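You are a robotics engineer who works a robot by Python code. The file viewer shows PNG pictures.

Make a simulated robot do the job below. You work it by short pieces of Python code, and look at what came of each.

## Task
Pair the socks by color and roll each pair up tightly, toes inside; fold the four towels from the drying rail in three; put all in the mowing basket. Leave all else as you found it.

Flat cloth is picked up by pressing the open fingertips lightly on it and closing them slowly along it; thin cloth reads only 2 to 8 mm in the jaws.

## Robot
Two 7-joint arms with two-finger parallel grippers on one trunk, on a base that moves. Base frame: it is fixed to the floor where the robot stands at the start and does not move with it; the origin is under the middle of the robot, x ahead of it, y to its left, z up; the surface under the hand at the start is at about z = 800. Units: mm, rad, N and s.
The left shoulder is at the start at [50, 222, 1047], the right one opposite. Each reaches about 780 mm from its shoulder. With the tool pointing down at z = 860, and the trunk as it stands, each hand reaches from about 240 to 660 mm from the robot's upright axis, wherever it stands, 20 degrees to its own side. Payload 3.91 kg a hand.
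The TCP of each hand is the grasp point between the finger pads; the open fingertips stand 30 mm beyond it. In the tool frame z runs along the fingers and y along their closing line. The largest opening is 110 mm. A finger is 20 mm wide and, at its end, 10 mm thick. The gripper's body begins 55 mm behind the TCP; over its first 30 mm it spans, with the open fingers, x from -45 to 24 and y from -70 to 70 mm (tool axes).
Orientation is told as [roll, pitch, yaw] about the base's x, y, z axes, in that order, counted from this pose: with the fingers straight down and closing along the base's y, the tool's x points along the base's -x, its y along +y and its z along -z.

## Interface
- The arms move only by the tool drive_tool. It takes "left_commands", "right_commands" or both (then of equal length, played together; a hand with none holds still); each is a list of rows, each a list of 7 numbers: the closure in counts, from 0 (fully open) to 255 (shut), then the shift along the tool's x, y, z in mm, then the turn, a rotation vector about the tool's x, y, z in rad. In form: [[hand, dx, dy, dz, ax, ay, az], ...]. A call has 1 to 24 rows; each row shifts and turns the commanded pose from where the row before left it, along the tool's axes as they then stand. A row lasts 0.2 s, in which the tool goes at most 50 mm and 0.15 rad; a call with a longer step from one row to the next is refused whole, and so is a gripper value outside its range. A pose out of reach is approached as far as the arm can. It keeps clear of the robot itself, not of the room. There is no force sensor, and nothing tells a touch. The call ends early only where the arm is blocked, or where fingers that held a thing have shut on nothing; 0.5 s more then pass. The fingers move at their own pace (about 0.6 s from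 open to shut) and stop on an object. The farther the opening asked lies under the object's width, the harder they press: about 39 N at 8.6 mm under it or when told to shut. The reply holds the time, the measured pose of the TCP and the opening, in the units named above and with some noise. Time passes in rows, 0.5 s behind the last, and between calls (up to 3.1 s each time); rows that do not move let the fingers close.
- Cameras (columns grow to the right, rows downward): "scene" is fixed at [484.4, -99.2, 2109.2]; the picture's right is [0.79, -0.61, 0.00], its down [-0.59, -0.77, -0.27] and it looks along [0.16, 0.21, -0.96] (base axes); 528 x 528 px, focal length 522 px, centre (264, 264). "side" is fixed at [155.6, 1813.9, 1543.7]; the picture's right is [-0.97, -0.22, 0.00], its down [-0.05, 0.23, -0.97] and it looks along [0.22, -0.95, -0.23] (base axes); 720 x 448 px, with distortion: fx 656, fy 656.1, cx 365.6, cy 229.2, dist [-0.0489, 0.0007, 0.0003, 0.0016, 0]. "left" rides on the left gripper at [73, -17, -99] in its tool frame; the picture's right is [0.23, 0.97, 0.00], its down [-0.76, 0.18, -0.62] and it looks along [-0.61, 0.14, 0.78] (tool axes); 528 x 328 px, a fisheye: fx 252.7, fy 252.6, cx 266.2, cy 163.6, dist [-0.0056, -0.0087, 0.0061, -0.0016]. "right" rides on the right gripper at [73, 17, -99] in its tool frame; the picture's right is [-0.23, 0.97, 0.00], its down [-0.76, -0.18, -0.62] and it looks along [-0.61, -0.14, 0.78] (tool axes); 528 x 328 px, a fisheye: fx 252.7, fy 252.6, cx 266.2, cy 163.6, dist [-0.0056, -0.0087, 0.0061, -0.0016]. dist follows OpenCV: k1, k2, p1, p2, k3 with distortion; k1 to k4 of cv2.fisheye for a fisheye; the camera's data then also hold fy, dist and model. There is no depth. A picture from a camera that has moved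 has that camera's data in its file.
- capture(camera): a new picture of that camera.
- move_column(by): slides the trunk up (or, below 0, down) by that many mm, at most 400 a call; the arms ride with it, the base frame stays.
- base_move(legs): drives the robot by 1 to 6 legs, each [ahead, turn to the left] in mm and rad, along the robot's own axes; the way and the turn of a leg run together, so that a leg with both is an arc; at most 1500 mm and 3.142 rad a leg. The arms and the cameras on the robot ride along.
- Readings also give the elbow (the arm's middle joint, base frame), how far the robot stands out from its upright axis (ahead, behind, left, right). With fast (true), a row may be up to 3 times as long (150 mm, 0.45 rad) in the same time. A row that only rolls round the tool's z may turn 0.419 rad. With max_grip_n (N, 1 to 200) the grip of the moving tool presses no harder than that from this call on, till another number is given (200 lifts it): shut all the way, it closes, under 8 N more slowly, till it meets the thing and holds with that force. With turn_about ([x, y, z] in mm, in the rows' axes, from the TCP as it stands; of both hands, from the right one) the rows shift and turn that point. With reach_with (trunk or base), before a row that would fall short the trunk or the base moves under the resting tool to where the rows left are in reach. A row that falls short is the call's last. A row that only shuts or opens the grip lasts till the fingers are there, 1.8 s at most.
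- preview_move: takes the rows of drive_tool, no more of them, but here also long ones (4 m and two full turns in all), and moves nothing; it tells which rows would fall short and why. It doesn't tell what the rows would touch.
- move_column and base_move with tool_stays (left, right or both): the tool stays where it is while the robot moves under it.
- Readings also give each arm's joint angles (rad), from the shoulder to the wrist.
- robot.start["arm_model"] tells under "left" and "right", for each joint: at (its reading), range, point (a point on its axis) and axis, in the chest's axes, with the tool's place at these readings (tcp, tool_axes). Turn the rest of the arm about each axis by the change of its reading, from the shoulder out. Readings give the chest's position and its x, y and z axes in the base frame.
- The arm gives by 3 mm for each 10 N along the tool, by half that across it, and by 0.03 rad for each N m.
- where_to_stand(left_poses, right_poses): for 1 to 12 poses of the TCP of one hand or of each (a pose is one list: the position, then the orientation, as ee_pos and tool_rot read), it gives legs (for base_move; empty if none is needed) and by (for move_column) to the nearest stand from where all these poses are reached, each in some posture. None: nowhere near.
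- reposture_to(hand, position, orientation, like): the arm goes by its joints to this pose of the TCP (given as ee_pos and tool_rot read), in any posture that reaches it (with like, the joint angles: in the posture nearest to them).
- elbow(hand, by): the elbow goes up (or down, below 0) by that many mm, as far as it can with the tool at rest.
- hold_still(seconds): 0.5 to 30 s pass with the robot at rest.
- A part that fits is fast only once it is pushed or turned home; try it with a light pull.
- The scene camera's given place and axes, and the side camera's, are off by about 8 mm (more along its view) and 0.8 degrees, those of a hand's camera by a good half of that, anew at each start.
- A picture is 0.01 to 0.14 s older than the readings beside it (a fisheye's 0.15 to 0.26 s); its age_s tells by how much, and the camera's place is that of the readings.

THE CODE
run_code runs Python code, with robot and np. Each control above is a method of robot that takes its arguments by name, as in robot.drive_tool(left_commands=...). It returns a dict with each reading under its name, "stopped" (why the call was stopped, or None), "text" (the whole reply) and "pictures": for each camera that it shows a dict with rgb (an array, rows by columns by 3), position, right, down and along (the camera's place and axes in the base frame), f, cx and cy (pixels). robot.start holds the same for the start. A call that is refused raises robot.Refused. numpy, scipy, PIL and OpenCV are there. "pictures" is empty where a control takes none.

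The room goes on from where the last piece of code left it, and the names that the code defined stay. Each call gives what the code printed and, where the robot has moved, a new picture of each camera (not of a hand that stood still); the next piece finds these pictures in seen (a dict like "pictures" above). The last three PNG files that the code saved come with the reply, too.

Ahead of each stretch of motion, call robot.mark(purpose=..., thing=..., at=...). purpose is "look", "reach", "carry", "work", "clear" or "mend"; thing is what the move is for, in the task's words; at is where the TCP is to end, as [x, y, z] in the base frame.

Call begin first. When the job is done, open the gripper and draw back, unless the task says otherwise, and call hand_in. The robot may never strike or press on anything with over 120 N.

Request:
begin()

```text
The code runs in /workdir/runs/start0.
time_s: 0.0
left_ee_pos: [374.6, 335.4, 1000.2]
left_tool_rot: [0.0, 0.0, 0.002]
left_gripper_width: 109.8
left_joint angles: [-0.332, 2.119, 0.515, 1.904, 2.098, -1.517, 0.552]
left_elbow: [120.0, 471.0, 1195.0]
right_ee_pos: [459.8, -70.5, 1150.2]
right_tool_rot: [0.002, 0.0, 0.0]
right_gripper_width: 109.8
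right_joint angles: [2.485, 0.136, -2.164, 1.054, -0.611, 1.74, -2.426]
right_elbow: [240.0, -246.0, 1275.0]
trunk travel left (down, up): [-289.0, 194.0]
robot x, y, heading: [-3.0, -0.7, 0.002]
stands out: [510.0, 290.0, 540.0, 320.0]
chest position: [0.0, 0.0, 1046.7]
chest axes: [[1.0, 0.0, 0.0], [0.0, 1.0, 0.0], [0.0, 0.0, 1.0]]
at 0 s; pictures: scene, right, left, side
```

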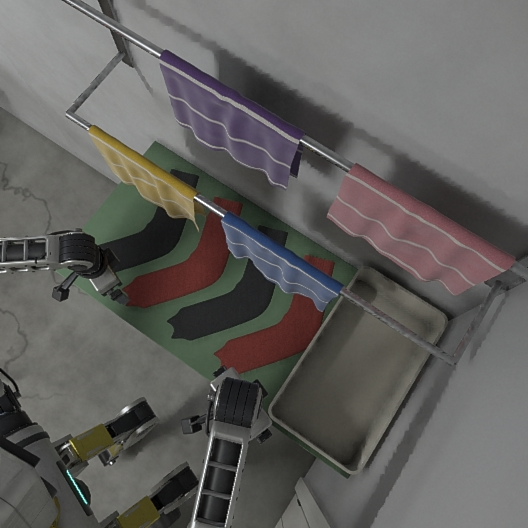

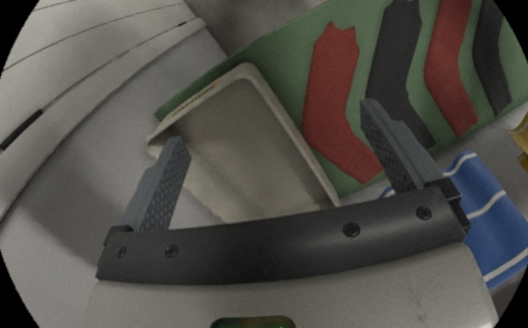

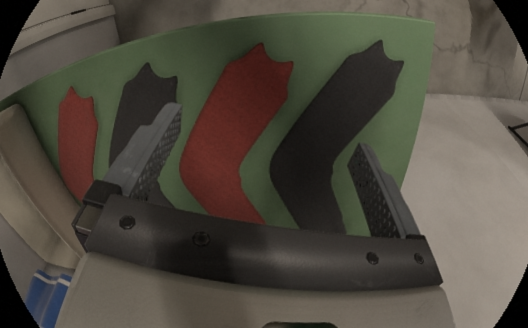

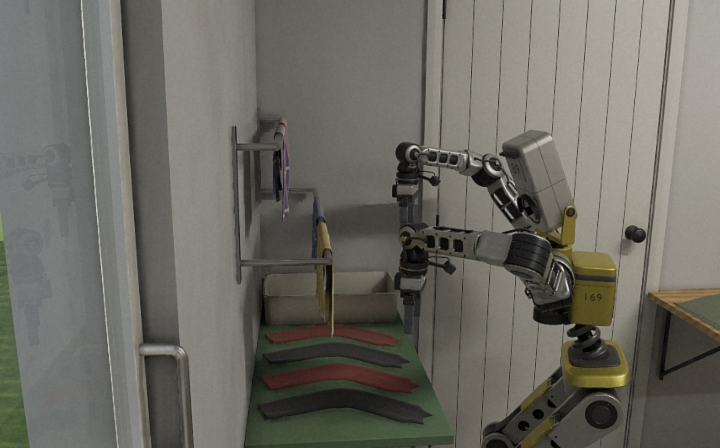

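```python
import cv2, json
from PIL import Image
st=robot.start
print(st.keys())
for k,v in st.items():
    if k not in('pictures','text'): print(k,v)
for c,p in st['pictures'].items():
    print(c,{k:(v if k!='rgb' else v.shape) for k,v in p.items()})
def save(name,rgb,scale=2,crop=None):
    im=Image.fromarray(rgb)
    if crop: im=im.crop(crop)
    im=im.resize((int(im.width*scale),int(im.height*scale)),Image.LANCZOS)
    im.save(name)
save('scene.png',st['pictures']['scene']['rgb'],2.5)
save('side.png',st['pictures']['side']['rgb'],3.5,(200,90,520,448))
```

```text
dict_keys(['stopped', 'text', 'time_s', 'left_ee_pos', 'left_tool_rot', 'left_gripper_width', 'left_joint angles', 'left_elbow', 'right_ee_pos', 'right_tool_rot', 'right_gripper_width', 'right_joint angles', 'right_elbow', 'trunk travel left (down, up)', 'robot x, y, heading', 'stands out', 'chest position', 'chest axes', 'pictures', 'arm_model'])
stopped None
time_s 0.0
left_ee_pos [374.6, 335.4, 1000.2]
left_tool_rot [0.0, 0.0, 0.002]
left_gripper_width 109.8
left_joint angles [-0.332, 2.119, 0.515, 1.904, 2.098, -1.517, 0.552]
left_elbow [120.0, 471.0, 1195.0]
right_ee_pos [459.8, -70.5, 1150.2]
right_tool_rot [0.002, 0.0, 0.0]
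right_gripper_width 109.8
right_joint angles [2.485, 0.136, -2.164, 1.054, -0.611, 1.74, -2.426]
right_elbow [240.0, -246.0, 1275.0]
trunk travel left (down, up) [-289.0, 194.0]
robot x, y, heading [-3.0, -0.7, 0.002]
stands out [510.0, 290.0, 540.0, 320.0]
chest position [0.0, 0.0, 1046.7]
chest axes [[1.0, 0.0, 0.0], [0.0, 1.0, 0.0], [0.0, 0.0, 1.0]]
arm_model {'left': {'at': [-0.33196, 2.11831, 0.51505, 1.90381, 2.09806, -1.51704, 0.55117], 'range': [[-1.15192, 2.96706], [-0.40143, 2.56563], [-2.56563, 2.56563], [0.03491, 2.51327], [-2.86234, 2.86234], [-2.00713, 2.00713], [-3.00197, 3.00197]], 'point': [[50.0, 157.8, 0.0], [50.0, 222.2, 0.0], [65.1, 298.5, 43.9], [119.7, 471.2, 148.7], [207.7, 437.6, 153.9], [374.4, 335.5, 143.5], [374.5, 335.5, 88.5]], 'axis': [[0.0, -1.0, 0.0], [0.9454, 0.0, -0.3259], [-0.1696, -0.8538, -0.4921], [0.2236, 0.453, -0.863], [-0.8517, 0.5214, 0.0531], [-0.5221, -0.8529, 0.0001], [-0.0006, 0.0005, 1.0]], 'slides': [False, False, False, False, False, False, False], 'tcp': [374.5, 335.4, -46.5], 'tool_axes': [[-1.0, -0.0019, -0.0006], [-0.0019, 1.0, -0.0005], [0.0006, -0.0005, -1.0]]}, 'right': {'at': [2.48552, 0.13666, -2.16456, 1.05383, -0.61087, 1.74009, -2.42653], 'range': [[-1.15192, 2.96706], [-0.40143, 2.56563], [-2.56563, 2.56563], [0.03491, 2.51327], [-2.86234, 2.86234], [-2.00713, 2.00713], [-3.00197, 3.00197]], 'point': [[50.0, -157.8, 0.0], [50.0, -222.2, 0.0], [103.9, -234.4, 70.1], [240.1, -246.3, 228.6], [314.1, -197.3, 260.3], [459.8, -70.7, 293.4], [459.8, -70.6, 238.4]], 'axis': [[0.0, -1.0, 0.0], [0.7924, 0.0, -0.61], [0.6043, -0.1362, 0.785], [-0.6103, 0.5543, 0.5659], [0.744, 0.6464, 0.1691], [-0.656, 0.7548, 0.0007], [0.0, 0.0009, -1.0]], 'slides': [False, False, False, False, False, False, False], 'tcp': [459.8, -70.5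, 103.4], 'tool_axes': [[-1.0, -0.0005, 0.0], [-0.0005, 1.0, 0.0009], [0.0, 0.0009, -1.0]]}}
scene {'position': array([ 484.4,  -99.2, 2109.2]), 'right': array([ 0.794, -0.608,  0.   ]), 'down': array([-0.5859, -0.7651, -0.2671]), 'along': array([ 0.1624,  0.2121, -0.9637]), 'f': 521.9, 'cx': 264.0, 'cy': 264.0, 'age_s': 0.079, 'rgb': (528, 528, 3)}
right {'position': array([ 385.8,  -53.9, 1249. ]), 'right': array([2.249e-01, 9.744e-01, 1.000e-04]), 'down': array([ 0.7616, -0.1759,  0.6237]), 'along': array([ 0.6077, -0.1403, -0.7816]), 'f': 252.7, 'cx': 266.2, 'cy': 163.6, 'fy': 252.6, 'dist': array([-0.0056, -0.0087,  0.0061, -0.0016]), 'model': 'fisheye', 'age_s': 0.176, 'rgb': (328, 528, 3)}
left {'position': array([ 301.7,  317.9, 1099.2]), 'right': array([-0.2308,  0.973 , -0.002 ]), 'down': array([0.76  , 0.1816, 0.624 ]), 'along': array([ 0.6075,  0.1425, -0.7814]), 'f': 252.7, 'cx': 266.2, 'cy': 163.6, 'fy': 252.6, 'dist': array([-0.0056, -0.0087,  0.0061, -0.0016]), 'model': 'fisheye', 'age_s': 0.181, 'rgb': (328, 528, 3)}
side {'position': array([ 155.6, 1813.9, 1543.7]), 'right': array([-0.9748, -0.2232,  0.    ]), 'down': array([-0.0515,  0.225 , -0.973 ]), 'along': array([ 0.2171, -0.9484, -0.2309]), 'f': 656.0, 'cx': 365.6, 'cy': 229.2, 'fy': 656.1, 'dist': array([-0.0489,  0.0007,  0.0003,  0.0016,  0.    ]), 'model': 'radial', 'age_s': 0.038, 'rgb': (448, 720, 3)}
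at 0 s; pictures: scene.png, side.png
```

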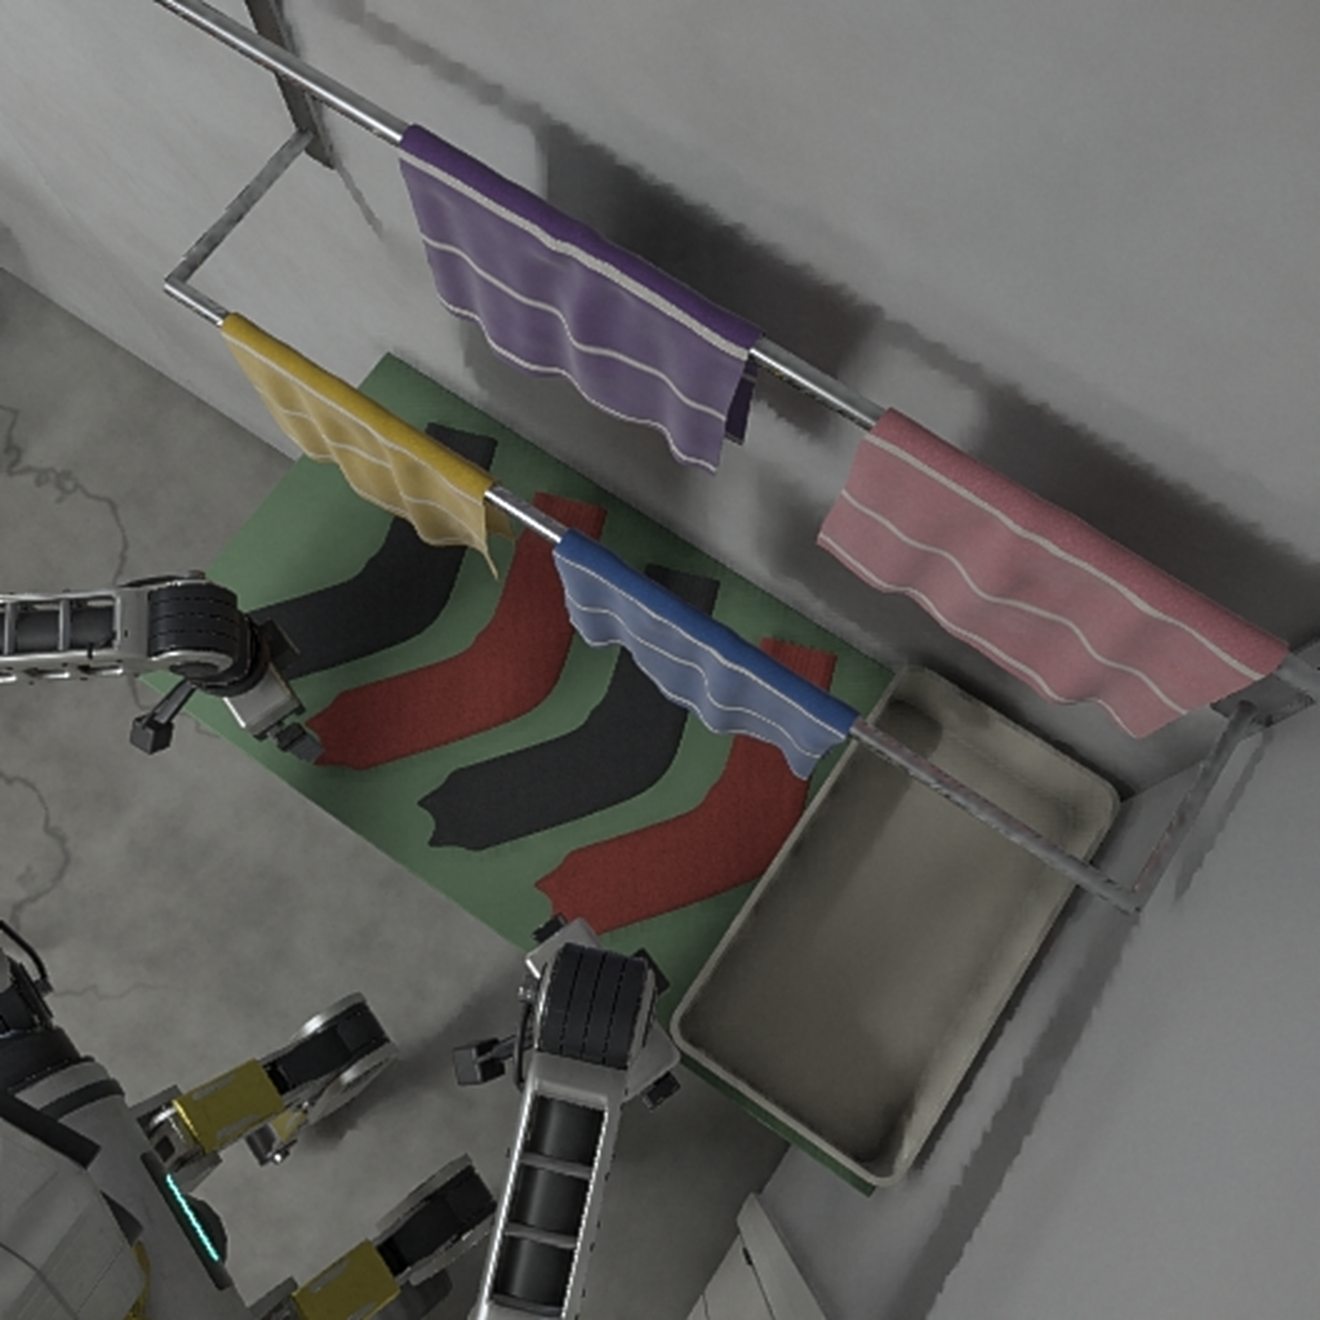

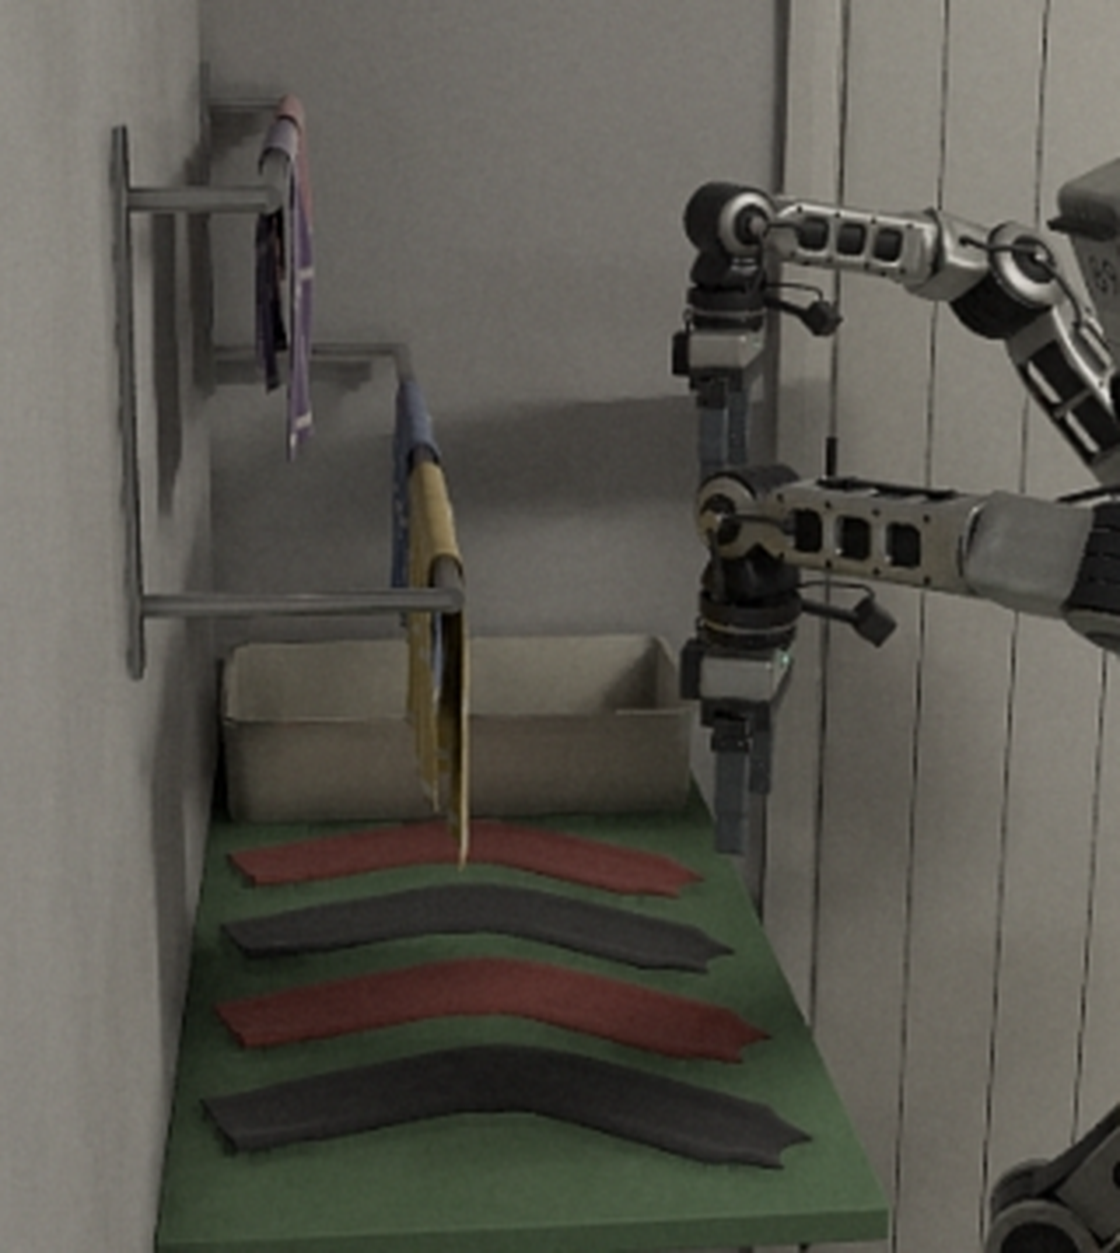

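```python
P0=st['pictures']
def camR(p): return np.array([p['right'],p['down'],p['along']],float)
def ray(p,uv):
    uv=np.array(uv,float).reshape(-1,1,2)
    K=np.array([[p['f'],0,p['cx']],[0,p.get('fy',p['f']),p['cy']],[0,0,1.]])
    m=p.get('model')
    if m=='fisheye': n=cv2.fisheye.undistortPoints(uv,K,np.array(p['dist'],float))
    elif m=='radial': n=cv2.undistortPoints(uv,K,np.array(p['dist'],float))
    else: n=cv2.undistortPoints(uv,K,None)
    n=n.reshape(-1,2); d=np.c_[n,np.ones(len(n))]@camR(p)
    return d/np.linalg.norm(d,axis=1,keepdims=True)
def proj(p,X):
    X=np.array(X,float).reshape(-1,3); c=(X-p['position'])@camR(p).T
    m=p.get('model'); fy=p.get('fy',p['f'])
    if m=='fisheye':
        r=np.hypot(c[:,0],c[:,1]); th=np.arctan2(r,c[:,2]); k=p['dist']
        td=th*(1+k[0]*th**2+k[1]*th**4+k[2]*th**6+k[3]*th**8)
        s=td/np.maximum(r,1e-9); return np.c_[p['f']*c[:,0]*s+p['cx'],fy*c[:,1]*s+p['cy']]
    x=c[:,0]/c[:,2]; y=c[:,1]/c[:,2]
    if m=='radial':
        k1,k2,p1,p2,k3=p['dist']; r2=x*x+y*y; g=1+k1*r2+k2*r2*r2+k3*r2**3
        x,y=x*g+2*p1*x*y+p2*(r2+2*x*x), y*g+p1*(r2+2*y*y)+2*p2*x*y
    return np.c_[p['f']*x+p['cx'],fy*y+p['cy']]
def onplane(p,uv,val,ax=2):
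    d=ray(p,uv); t=(val-p['position'][ax])/d[:,ax]; return p['position']+d*t[:,None]
def tri(*obs):
    A=np.zeros((3,3)); b=np.zeros(3)
    for p,uv in obs:
        d=ray(p,uv)[0]; M=np.eye(3)-np.outer(d,d); A+=M; b+=M@p['position']
    X=np.linalg.solve(A,b)
    return X.round(1),[round(float(np.linalg.norm(np.cross(X-p['position'],ray(p,uv)[0]))),1) for p,uv in obs]
S=lambda u,v:(P0['scene'],(u/2.5-.5,v/2.5-.5))
D=lambda u,v:(P0['side'],(u/3.5+200-.5,v/3.5+90-.5))
print('table back-left',tri(S(388,352),D(160,1243)))
print('table front-left',tri(S(140,682),D(886,1210)))
print('low rail left corner',tri(S(170,285),D(455,600)))
print('low rail right corner',tri(S(1137,908),D(403,349)))
print('low rail left wall',tri(S(308,136),D(143,605)))
print('red2 toe',tri(S(534,884),D(702,877)))
print('blk2 toe',tri(S(416,803),D(735,951)),tri(S(430,845),D(708,972)))
print('blk2 cuff',tri(S(718,581),D(222,928)),tri(S(645,566),D(245,957)))
print('red1 cuff',tri(S(605,507),D(216,1008)),tri(S(535,492),D(243,1047)))
print('blk1 cuff',tri(S(497,440),D(201,1101)),tri(S(428,424),D(235,1150)))
print('yellow top left',tri(S(228,316),D(445,556)))
print('yellow top right',tri(S(492,485),D(425,463)))
print('purple top left',tri(S(408,128),D(278,146)))
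print('pink top right',tri(S(1287,648),D(290,97)))
print('purple low right',tri(S(716,472),D(308,435)))
print('basket corners',tri(S(905,665),D(226,716)),tri(S(672,1030),D(690,712)),tri(S(885,1187),D(660,635)),tri(S(1120,800),D(240,645)))
save('l.png',P0['left']['rgb'],2.5); save('r.png',P0['right']['rgb'],2.5)
```

```text
table back-left (array([681.5, 667.3, 782.7]), [1.8, 1.8])
table front-left (array([257.6, 512.6, 772. ]), [0.1, 0.1])
low rail left corner (array([ 514. ,  594.1, 1177.8]), [4.6, 4.6])
low rail right corner (array([ 800. , -242. , 1170.4]), [0.2, 0.2])
low rail left wall (array([ 682. ,  644.5, 1177.9]), [1.9, 1.9])
red2 toe (array([457.9,  82.2, 800.4]), [7.1, 7.1])
blk2 toe (array([409.6, 220. , 801.5]), [8.4, 8.4]) (array([414.9, 186.9, 768.3]), [12.1, 12.1])
blk2 cuff (array([811.8, 227.1, 782.1]), [1.0, 1.0]) (array([763.5, 288.1, 788.5]), [6.0, 6.0])
red1 cuff (array([763.5, 367.2, 785.5]), [1.3, 1.3]) (array([715.9, 427.5, 788.8]), [1.9, 1.9])
blk1 cuff (array([718.1, 503.6, 786.6]), [0.7, 0.7]) (array([669.1, 564.5, 789.7]), [1.6, 1.6])
yellow top left (array([ 536.1,  535.7, 1187.3]), [3.9, 3.9])
yellow top right (array([ 619.9,  292.2, 1186.5]), [2.3, 2.3])
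purple top left (array([ 679.5,  415.9, 1420.6]), [4.6, 4.6])
pink top right (array([ 877.4, -152.1, 1413.5]), [4.1, 4.1])
purple low right (array([ 752.5,  193.9, 1184. ]), [12.5, 12.5])
basket corners (array([880.6,  24.2, 885.7]), [4.1, 4.1]) (array([ 492.2, -109.4,  876. ]), [3.9, 3.9]) (array([ 561.1, -328.8,  877.7]), [5.0, 5.0]) (array([ 957.3, -201.8,  877.6]), [2.0, 2.0])
at 0 s; pictures: l.png, r.png
```

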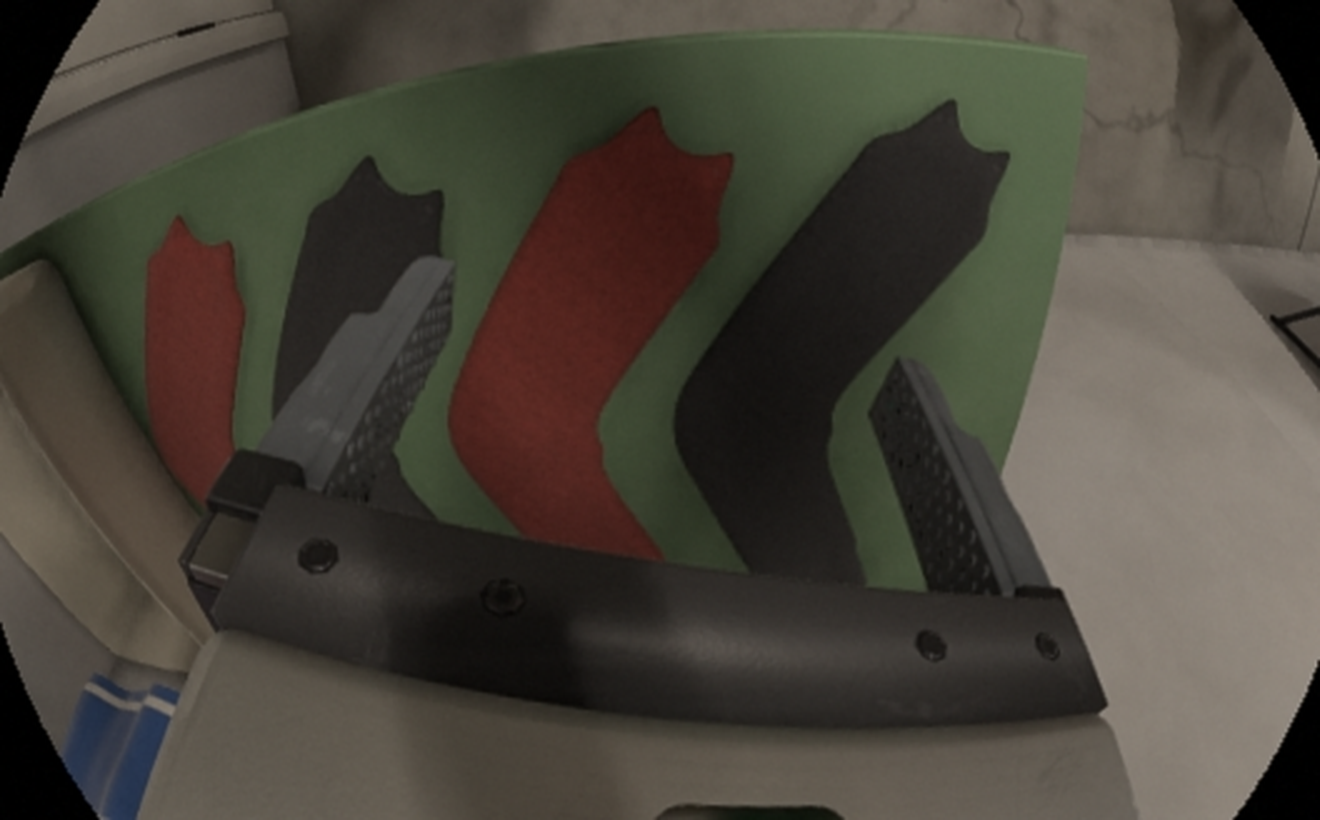

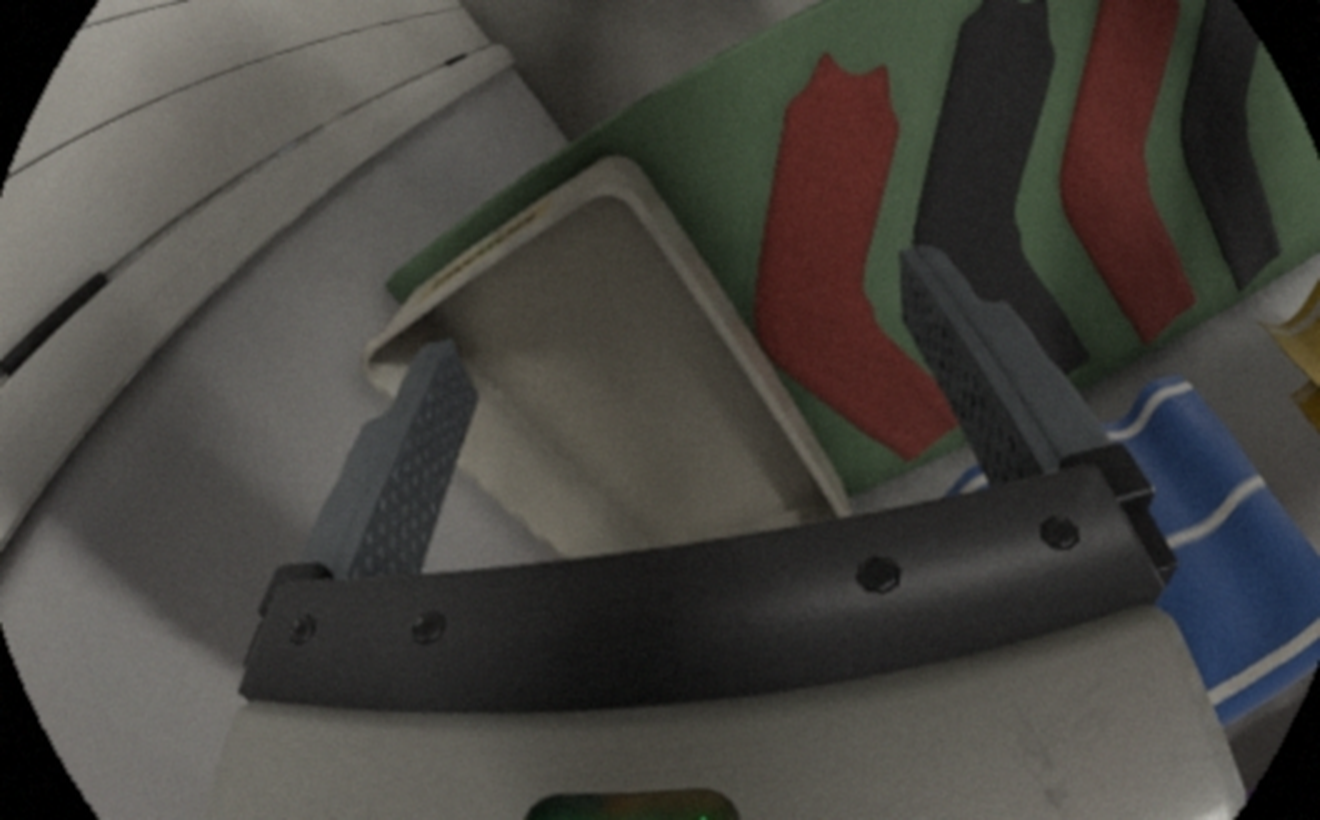

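```python
from scipy.spatial.transform import Rotation as Rot
from scipy.optimize import least_squares
save('a.png',P0['scene']['rgb'],5,(60,130,360,390))
save('b.png',P0['side']['rgb'],6,(240,300,460,448))
im=P0['side']['rgb']; save('c.png',np.clip(im*1.3,0,255).astype(np.uint8),2)
```

```text
at 0 s; pictures: a.png, b.png, c.png
```

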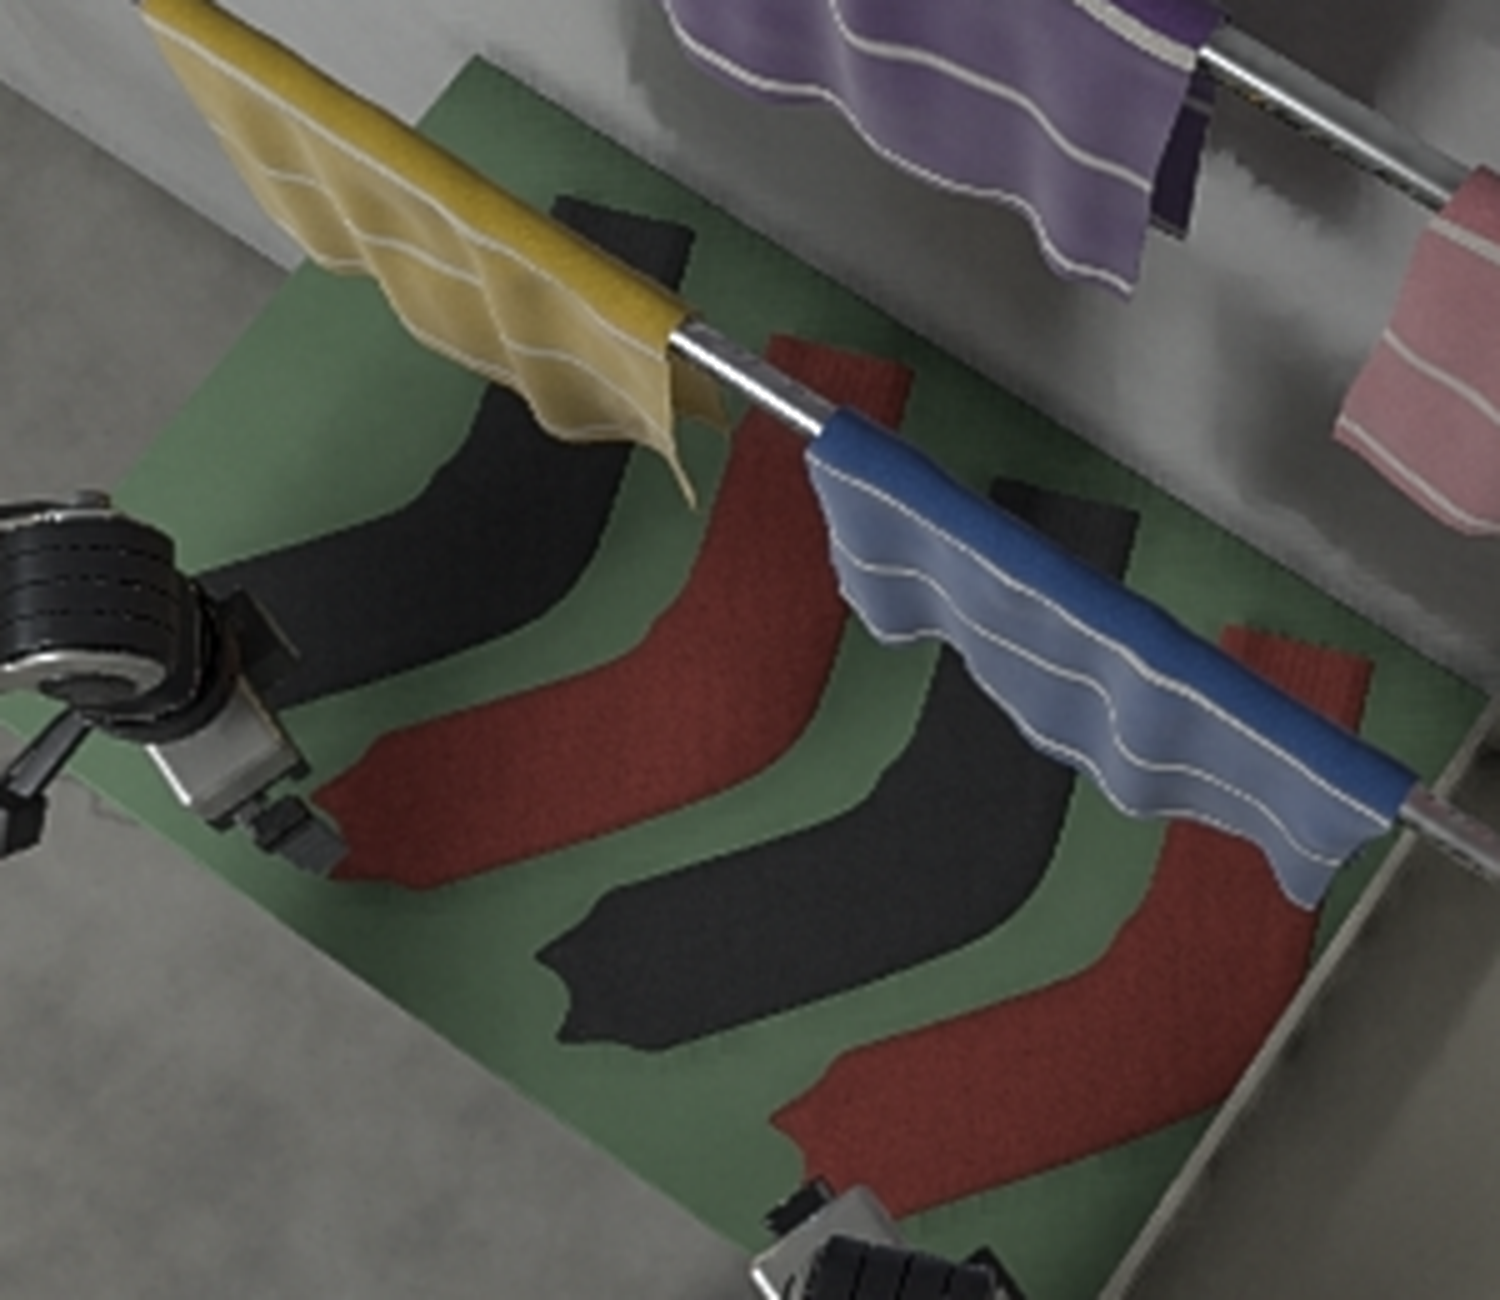

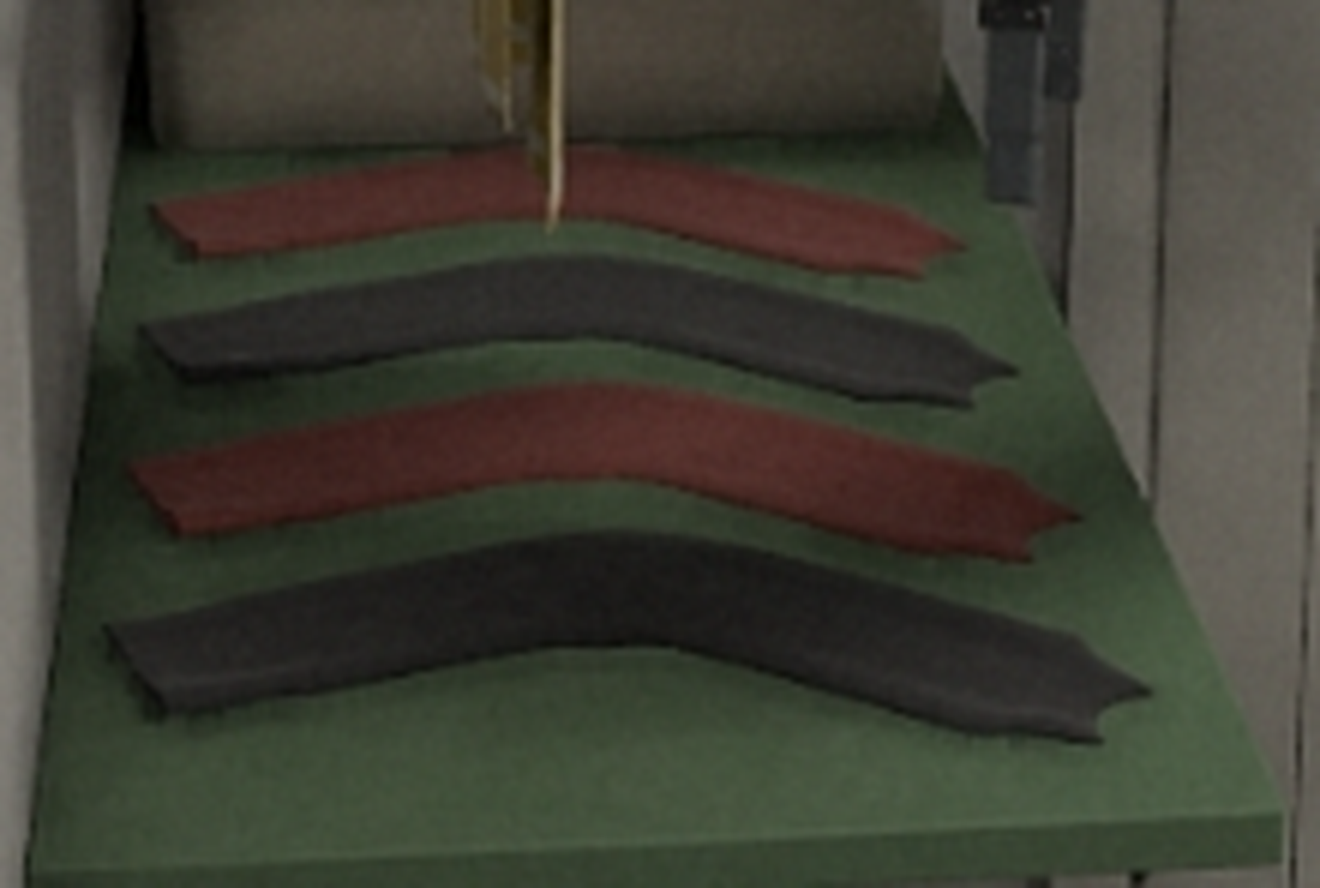

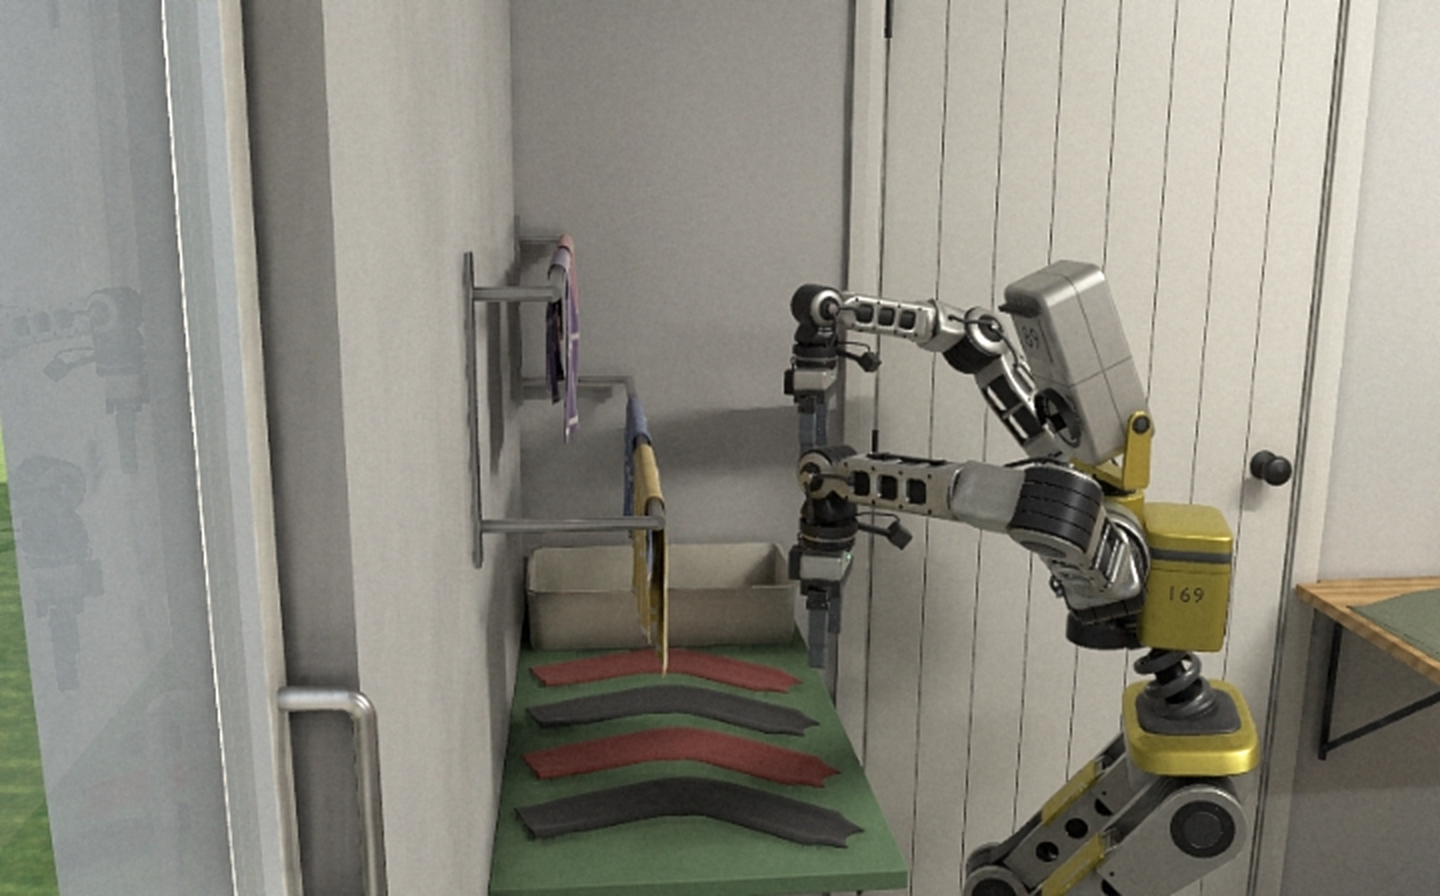

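```python
A_=lambda u,v:(u/5+60-.5,v/5+130-.5); B_=lambda u,v:(u/6+240-.5,v/6+300-.5); H_=lambda u,v:(u/2.5-.5,v/2.5-.5)
OBS=[]  # (pic, camname, featurename, uv)
def add(pic,cam,d,f):
    for k,uv in d.items(): OBS.append((pic,cam,k,f(*uv)))
add(P0['scene'],'scene',{'tBL':(477,55),'k1cL':(557,196),'k1cR':(694,231),'r1cL':(771,335),'r1cR':(914,371),'k2cL':(995,478),'k2cR':(1139,513),'r2cL':(1226,626),'r2cR':(1373,661),'r1tL':(312,797),'k2tL':(535,956),'k2tR':(556,1042),'r2tL':(769,1118)},A_)
add(P0['scene'],'scene',{'tFR':(872,1195),'x_railL':(172,284),'x_railR':(1135,906),'x_railW':(308,136)},H_)
add(P0['side'],'side',{'tBL':(25,873),'tFL':(1283,811),'k1cR':(106,625),'k1cL':(165,710),'k1tR':(1154,691),'k1tL':(1103,742),'r1cR':(130,468),'r1cL':(182,534),'r1tR':(1083,517),'r1tL':(1030,560),'k2cR':(138,326),'k2cL':(186,378),'k2tR':(1020,371),'k2tL':(972,405),'r2cR':(150,205),'r2cL':(198,256),'r2tR':(968,245),'r2tL':(922,276)},B_)
add(P0['side'],'side',{'x_railL':(452,600),'x_railR':(403,349),'x_railW':(143,605)},lambda u,v:(u/3.5+200-.5,v/3.5+90-.5))
add(P0['left'],'left',{'k1tR':(953,99),'k1tL':(1010,153),'r1tR':(655,106),'r1tL':(734,154),'k2tR':(369,155),'k2tL':(442,190),'r2tR':(179,214),'r2tL':(232,242),'tFL':(1087,57)},H_)
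add(P0['right'],'right',{'r2tR':(826,53),'r2tL':(886,66),'r2cR':(910,461),'r1cR':(1147,343),'r1cL':(1195,300),'k1cR':(1241,290),'k1cL':(1281,251),'k2cL':(1089,357),'tFR':(387,285)},H_)
CAMS=['scene','side','left','right']
CAL={c:np.zeros(6) for c in CAMS}
def corr(p,c,cal=None):
    x=(cal or CAL)[c]; R=camR(p); q=dict(p)
    R2=Rot.from_rotvec(x[3:]).as_matrix()@R
    q['position']=np.array(p['position'],float)+x[:3]@R; q['right'],q['down'],q['along']=R2
    return q
KNOWN={}
def BA(zprior=None):
    names=sorted({o[2] for o in OBS if o[2] not in KNOWN})
    X0=[]
    for n in names:
        ob=[(o[0],o[3]) for o in OBS if o[2]==n]
        X0.append(tri(*ob)[0] if len(ob)>1 else onplane(*ob[0],790)[0])
    x0=np.r_[np.zeros(24),790,3,np.ravel(X0)]
    def res(x):
        cal={c:x[6*i:6*i+6] for i,c in enumerate(CAMS)}; X=dict(zip(names,x[26:].reshape(-1,3))); X.update(KNOWN); r=[]
        for p,c,n,uv in OBS: r+=list((proj(corr(p,c,cal),X[n])[0]-uv)/(1.2 if n[0]=='x' else .6))
        for c in CAMS:
            s=1 if c in('scene','side') else .55
            r+=list(cal[c][:3]/(np.array([5,5,9])*s))+list(cal[c][3:]/(0.009*s))
        for n in names:
            if n[0]=='t': r.append((X[n][2]-x[24])/.5)
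            elif n[0] in'kr': r.append((X[n][2]-x[24]-x[25])/1.)
        r.append((x[25]-3)/2)
        if zprior: r.append((x[24]-zprior)/.5)
        return np.array(r)
    s=least_squares(res,x0,loss='soft_l1',x_scale='jac')
    for i,c in enumerate(CAMS): CAL[c]=s.x[6*i:6*i+6]
    cov=np.linalg.inv(s.jac.T@s.jac)
    print('ztab',s.x[24].round(1),'+-',np.sqrt(cov[24,24]).round(1),'th',s.x[25].round(1),'rms',np.sqrt(np.mean(s.fun**2)).round(2))
    for c in CAMS: print(c,CAL[c][:3].round(1),np.degrees(CAL[c][3:]).round(2))
    return dict(zip(names,s.x[26:].reshape(-1,3))),s.x[24]
F,ZT=BA()
d=F['tFL']-F['tFR']; print('angle front',np.degrees(np.arctan2(-d[0],d[1])))
d=F['x_railL']-F['x_railR']; print('angle rail',np.degrees(np.arctan2(-d[0],d[1])))
TH=np.arctan2(-d[0],d[1]); RT=Rot.from_euler('z',TH).as_matrix()
W=lambda p:np.array(p,float)@RT.T   # table->base
T=lambda p:np.array(p,float)@RT
for k,v in F.items(): print(k,T(v).round(1))
def rect(p,z,u0=380,u1=880,v0=-540,v1=440,s=1.4,grid=50):
    vs=np.arange(v1,v0,-1/s); us=np.arange(u1,u0,-1/s); V,U=np.meshgrid(vs,us)
    uv=proj(p,W(np.c_[U.ravel(),V.ravel(),np.full(U.size,z)])).reshape(U.shape+(2,)).astype(np.float32)
    im=cv2.remap(p['rgb'],uv[...,0],uv[...,1],cv2.INTER_CUBIC); im=np.clip(im*1.35,0,255).astype(np.uint8); o=im.copy()
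    for u in range(int(np.ceil(u0/grid))*grid,u1,grid):
        y=int(round((u1-u)*s)); cv2.line(o,(0,y),(im.shape[1],y),(255,255,255),1); cv2.putText(im,str(u),(2,y-2),0,.45,(255,255,0),1); cv2.putText(o,str(u),(2,y-2),0,.45,(255,255,0),1)
    for v in range(int(np.ceil(v0/grid))*grid,v1,grid):
        x=int(round((v1-v)*s)); cv2.line(o,(x,0),(x,im.shape[0]),(255,255,255),1); cv2.putText(im,str(v),(x+2,12),0,.45,(255,255,0),1); cv2.putText(o,str(v),(x+2,12),0,.45,(255,255,0),1)
    return cv2.addWeighted(im,.75,o,.25,0)
Image.fromarray(rect(corr(P0['scene'],'scene'),ZT+3)).save('a.png')
Image.fromarray(rect(corr(P0['left'],'left'),ZT+3)).save('b.png')
```

```text
ztab 796.9 +- 4.0 th 4.9 rms 0.5
scene [-0.6  1.7 -3.8] [-0.41  0.17  0.69]
side [-3.6  0.9 -0.4] [-0.45 -0.11  0.47]
left [-1.4 -1.6 -2.8] [-0.07  0.11  0.16]
right [2.3 0.6 0. ] [0.04 0.13 0.17]
angle front 19.121561901995886
angle rail 19.078418835793173
k1cL [814.  320.  802.9]
k1cR [838.9 247.6 801.8]
k1tL [469.3 369.8 801.8]
k1tR [442.2 334.1 801.7]
k2cL [814.5  27.1 802.4]
k2cR [839.8 -45.  801.4]
k2tL [469.4  76.1 801.7]
k2tR [441.9  40.9 801.7]
r1cL [812.9 174.2 802.4]
r1cR [837.7 101.9 801.3]
r1tL [469.9 223.  801.4]
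r1tR [442.2 188.1 801.8]
r2cL [ 813.5 -118.2  802. ]
r2cR [ 840.  -190.7  801.5]
r2tL [470.1 -70.1 801.5]
r2tR [ 442.2 -106.   801.3]
tBL [859.4 414.4 796.7]
tFL [412.1 417.  797. ]
tFR [ 412.8 -499.1  796.8]
x_railL [ 679.3  396.6 1187.4]
x_railR [ 679.3 -479.5 1188. ]
x_railW [ 852.6  393.8 1186.9]
at 0 s; pictures: a.png, b.png
```

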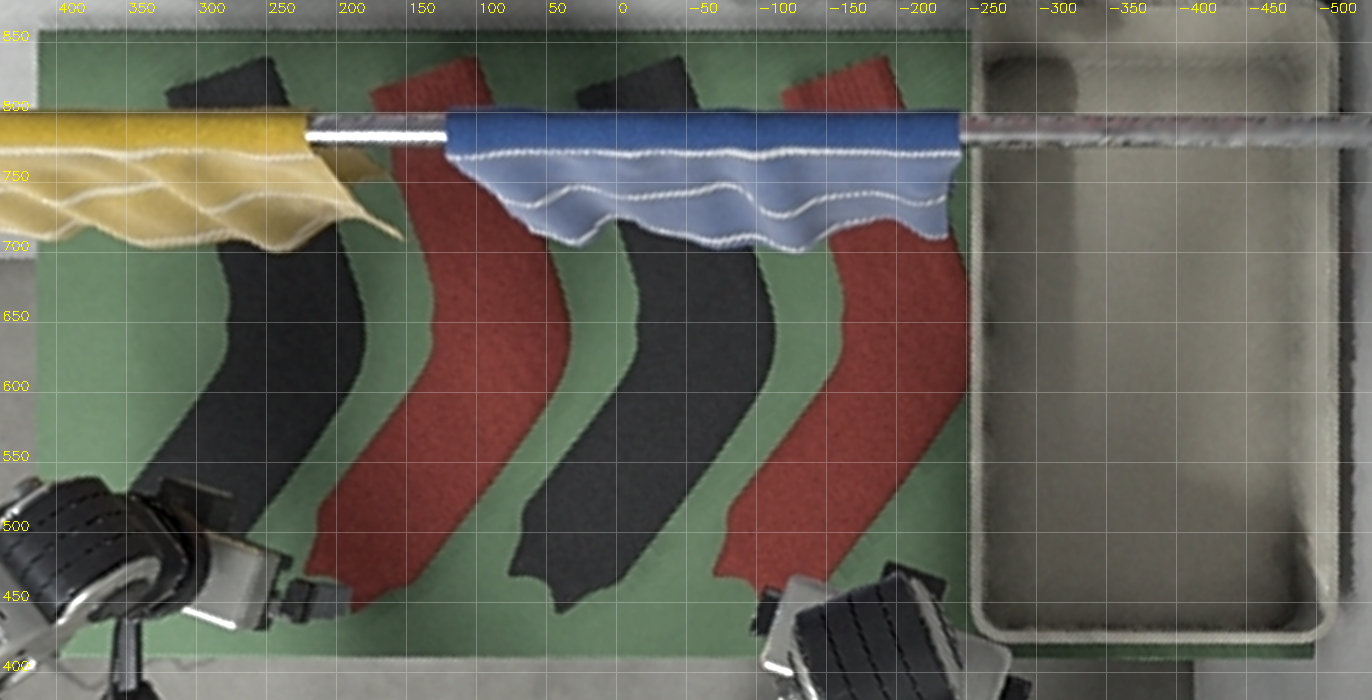

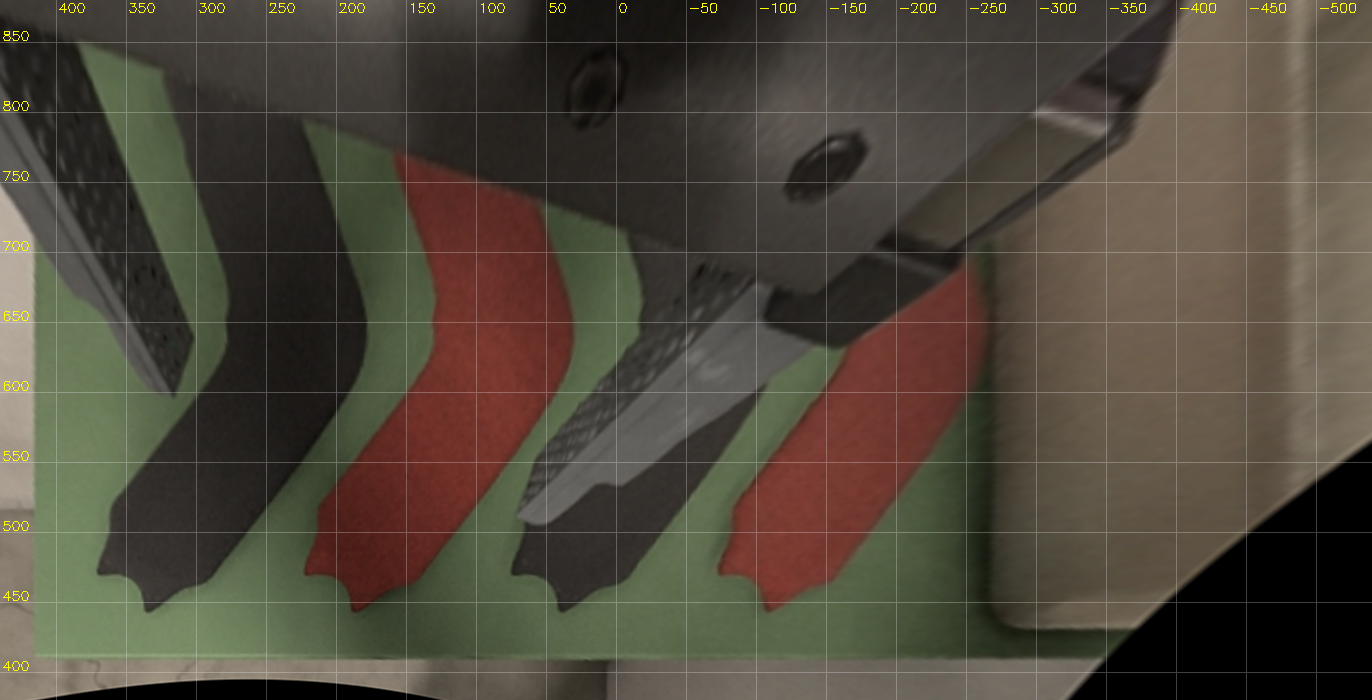

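```python
AM=st['arm_model']
def fk(h,q,full=False):
    m=AM[h]; R=np.eye(3); t=np.zeros(3); pts=[];axs=[]
    for i in range(7):
        a=np.array(m['axis'][i],float); a/=np.linalg.norm(a); p=np.array(m['point'][i],float)
        pts.append(R@p+t); axs.append(R@a)
        th=q[i]-m['at'][i]; K=np.array([[0,-a[2],a[1]],[a[2],0,-a[0]],[-a[1],a[0],0]]); Ri=np.eye(3)+np.sin(th)*K+(1-np.cos(th))*K@K
        t=t+R@(p-Ri@p); R=R@Ri
    Rt=R@np.array(m['tool_axes']).T; pt=R@np.array(m['tcp'])+t
    return (pt,Rt,np.array(pts),np.array(axs)) if full else (pt,Rt)
for h in('left','right'):
    p,R,pts,axs=fk(h,np.zeros(7),True); print(h,p.round(),'\n',R.round(2),'\n',np.c_[pts.round(),axs.round(2)])
print(robot.preview_move(left_commands=[[0,0,0,100,0,0,0],[0,-400,0,0,0,0,0]]))
print(robot.where_to_stand(left_poses=[[800,-100,850,0,0,0]]))
save('a.png',np.clip(P0['scene']['rgb']*1.3,0,255).astype(np.uint8),4,(140,30,528,330))
save('b.png',np.clip(P0['side']['rgb']*1.4,0,255).astype(np.uint8),6,(225,105,415,345))
save('c.png',np.clip(P0['right']['rgb']*1.6,0,255).astype(np.uint8),8,(130,40,290,160))
```

```text
left [  50.  222. -776.] 
 [[-1. -0.  0.]
 [-0.  1. -0.]
 [-0. -0. -1.]] 
 [[  50.  158.    0.    0.   -1.    0.]
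 [  50.  222.    0.    1.    0.   -0.]
 [  50.  222.  -89.    0.    0.    1.]
 [  70.  222. -298.    0.   -1.    0.]
 [  50.  222. -390.    0.    0.    1.]
 [  50.  222. -586.    0.   -1.    0.]
 [  50.  222. -641.   -0.    0.    1.]]
right [  50. -222. -776.] 
 [[-1. -0. -0.]
 [-0.  1.  0.]
 [ 0.  0. -1.]] 
 [[  50. -158.    0.    0.   -1.    0.]
 [  50. -222.    0.   -1.    0.   -0.]
 [  50. -222.  -89.    0.    0.   -1.]
 [  70. -222. -298.    0.   -1.    0.]
 [  50. -222. -390.   -0.    0.   -1.]
 [  50. -222. -586.    0.   -1.    0.]
 [  50. -222. -641.   -0.    0.   -1.]]
{'stopped': None, 'text': 'left hand would fall short: row 2 (row 2: joint 1, 2 at its end (1 is at the shoulder); short by 201.0 mm and 0.0 rad; no clear posture reaches the last pose from here; it does with the base 200.0 mm ahead and 0.0 to the left; with reach_with the robot looks for a place from which the rows are in reach)', 'left hand would fall short': 'row 2 (row 2: joint 1, 2 at its end (1 is at the shoulder); short by 201.0 mm and 0.0 rad; no clear posture reaches the last pose from here; it does with the base 200.0 mm ahead and 0.0 to the left; with reach_with the robot looks for a place from which the rows are in reach)', 'pictures': {}}
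{'stopped': None, 'text': 'legs: [[0.0, -0.321], [237.2, 0.0], [0.0, -0.202]]\nby: 0.0', 'legs': [[0.0, -0.321], [237.2, 0.0], [0.0, -0.202]], 'by': 0.0, 'pictures': {}}
at 0 s; pictures: scene, side, a.png, b.png, c.png
```

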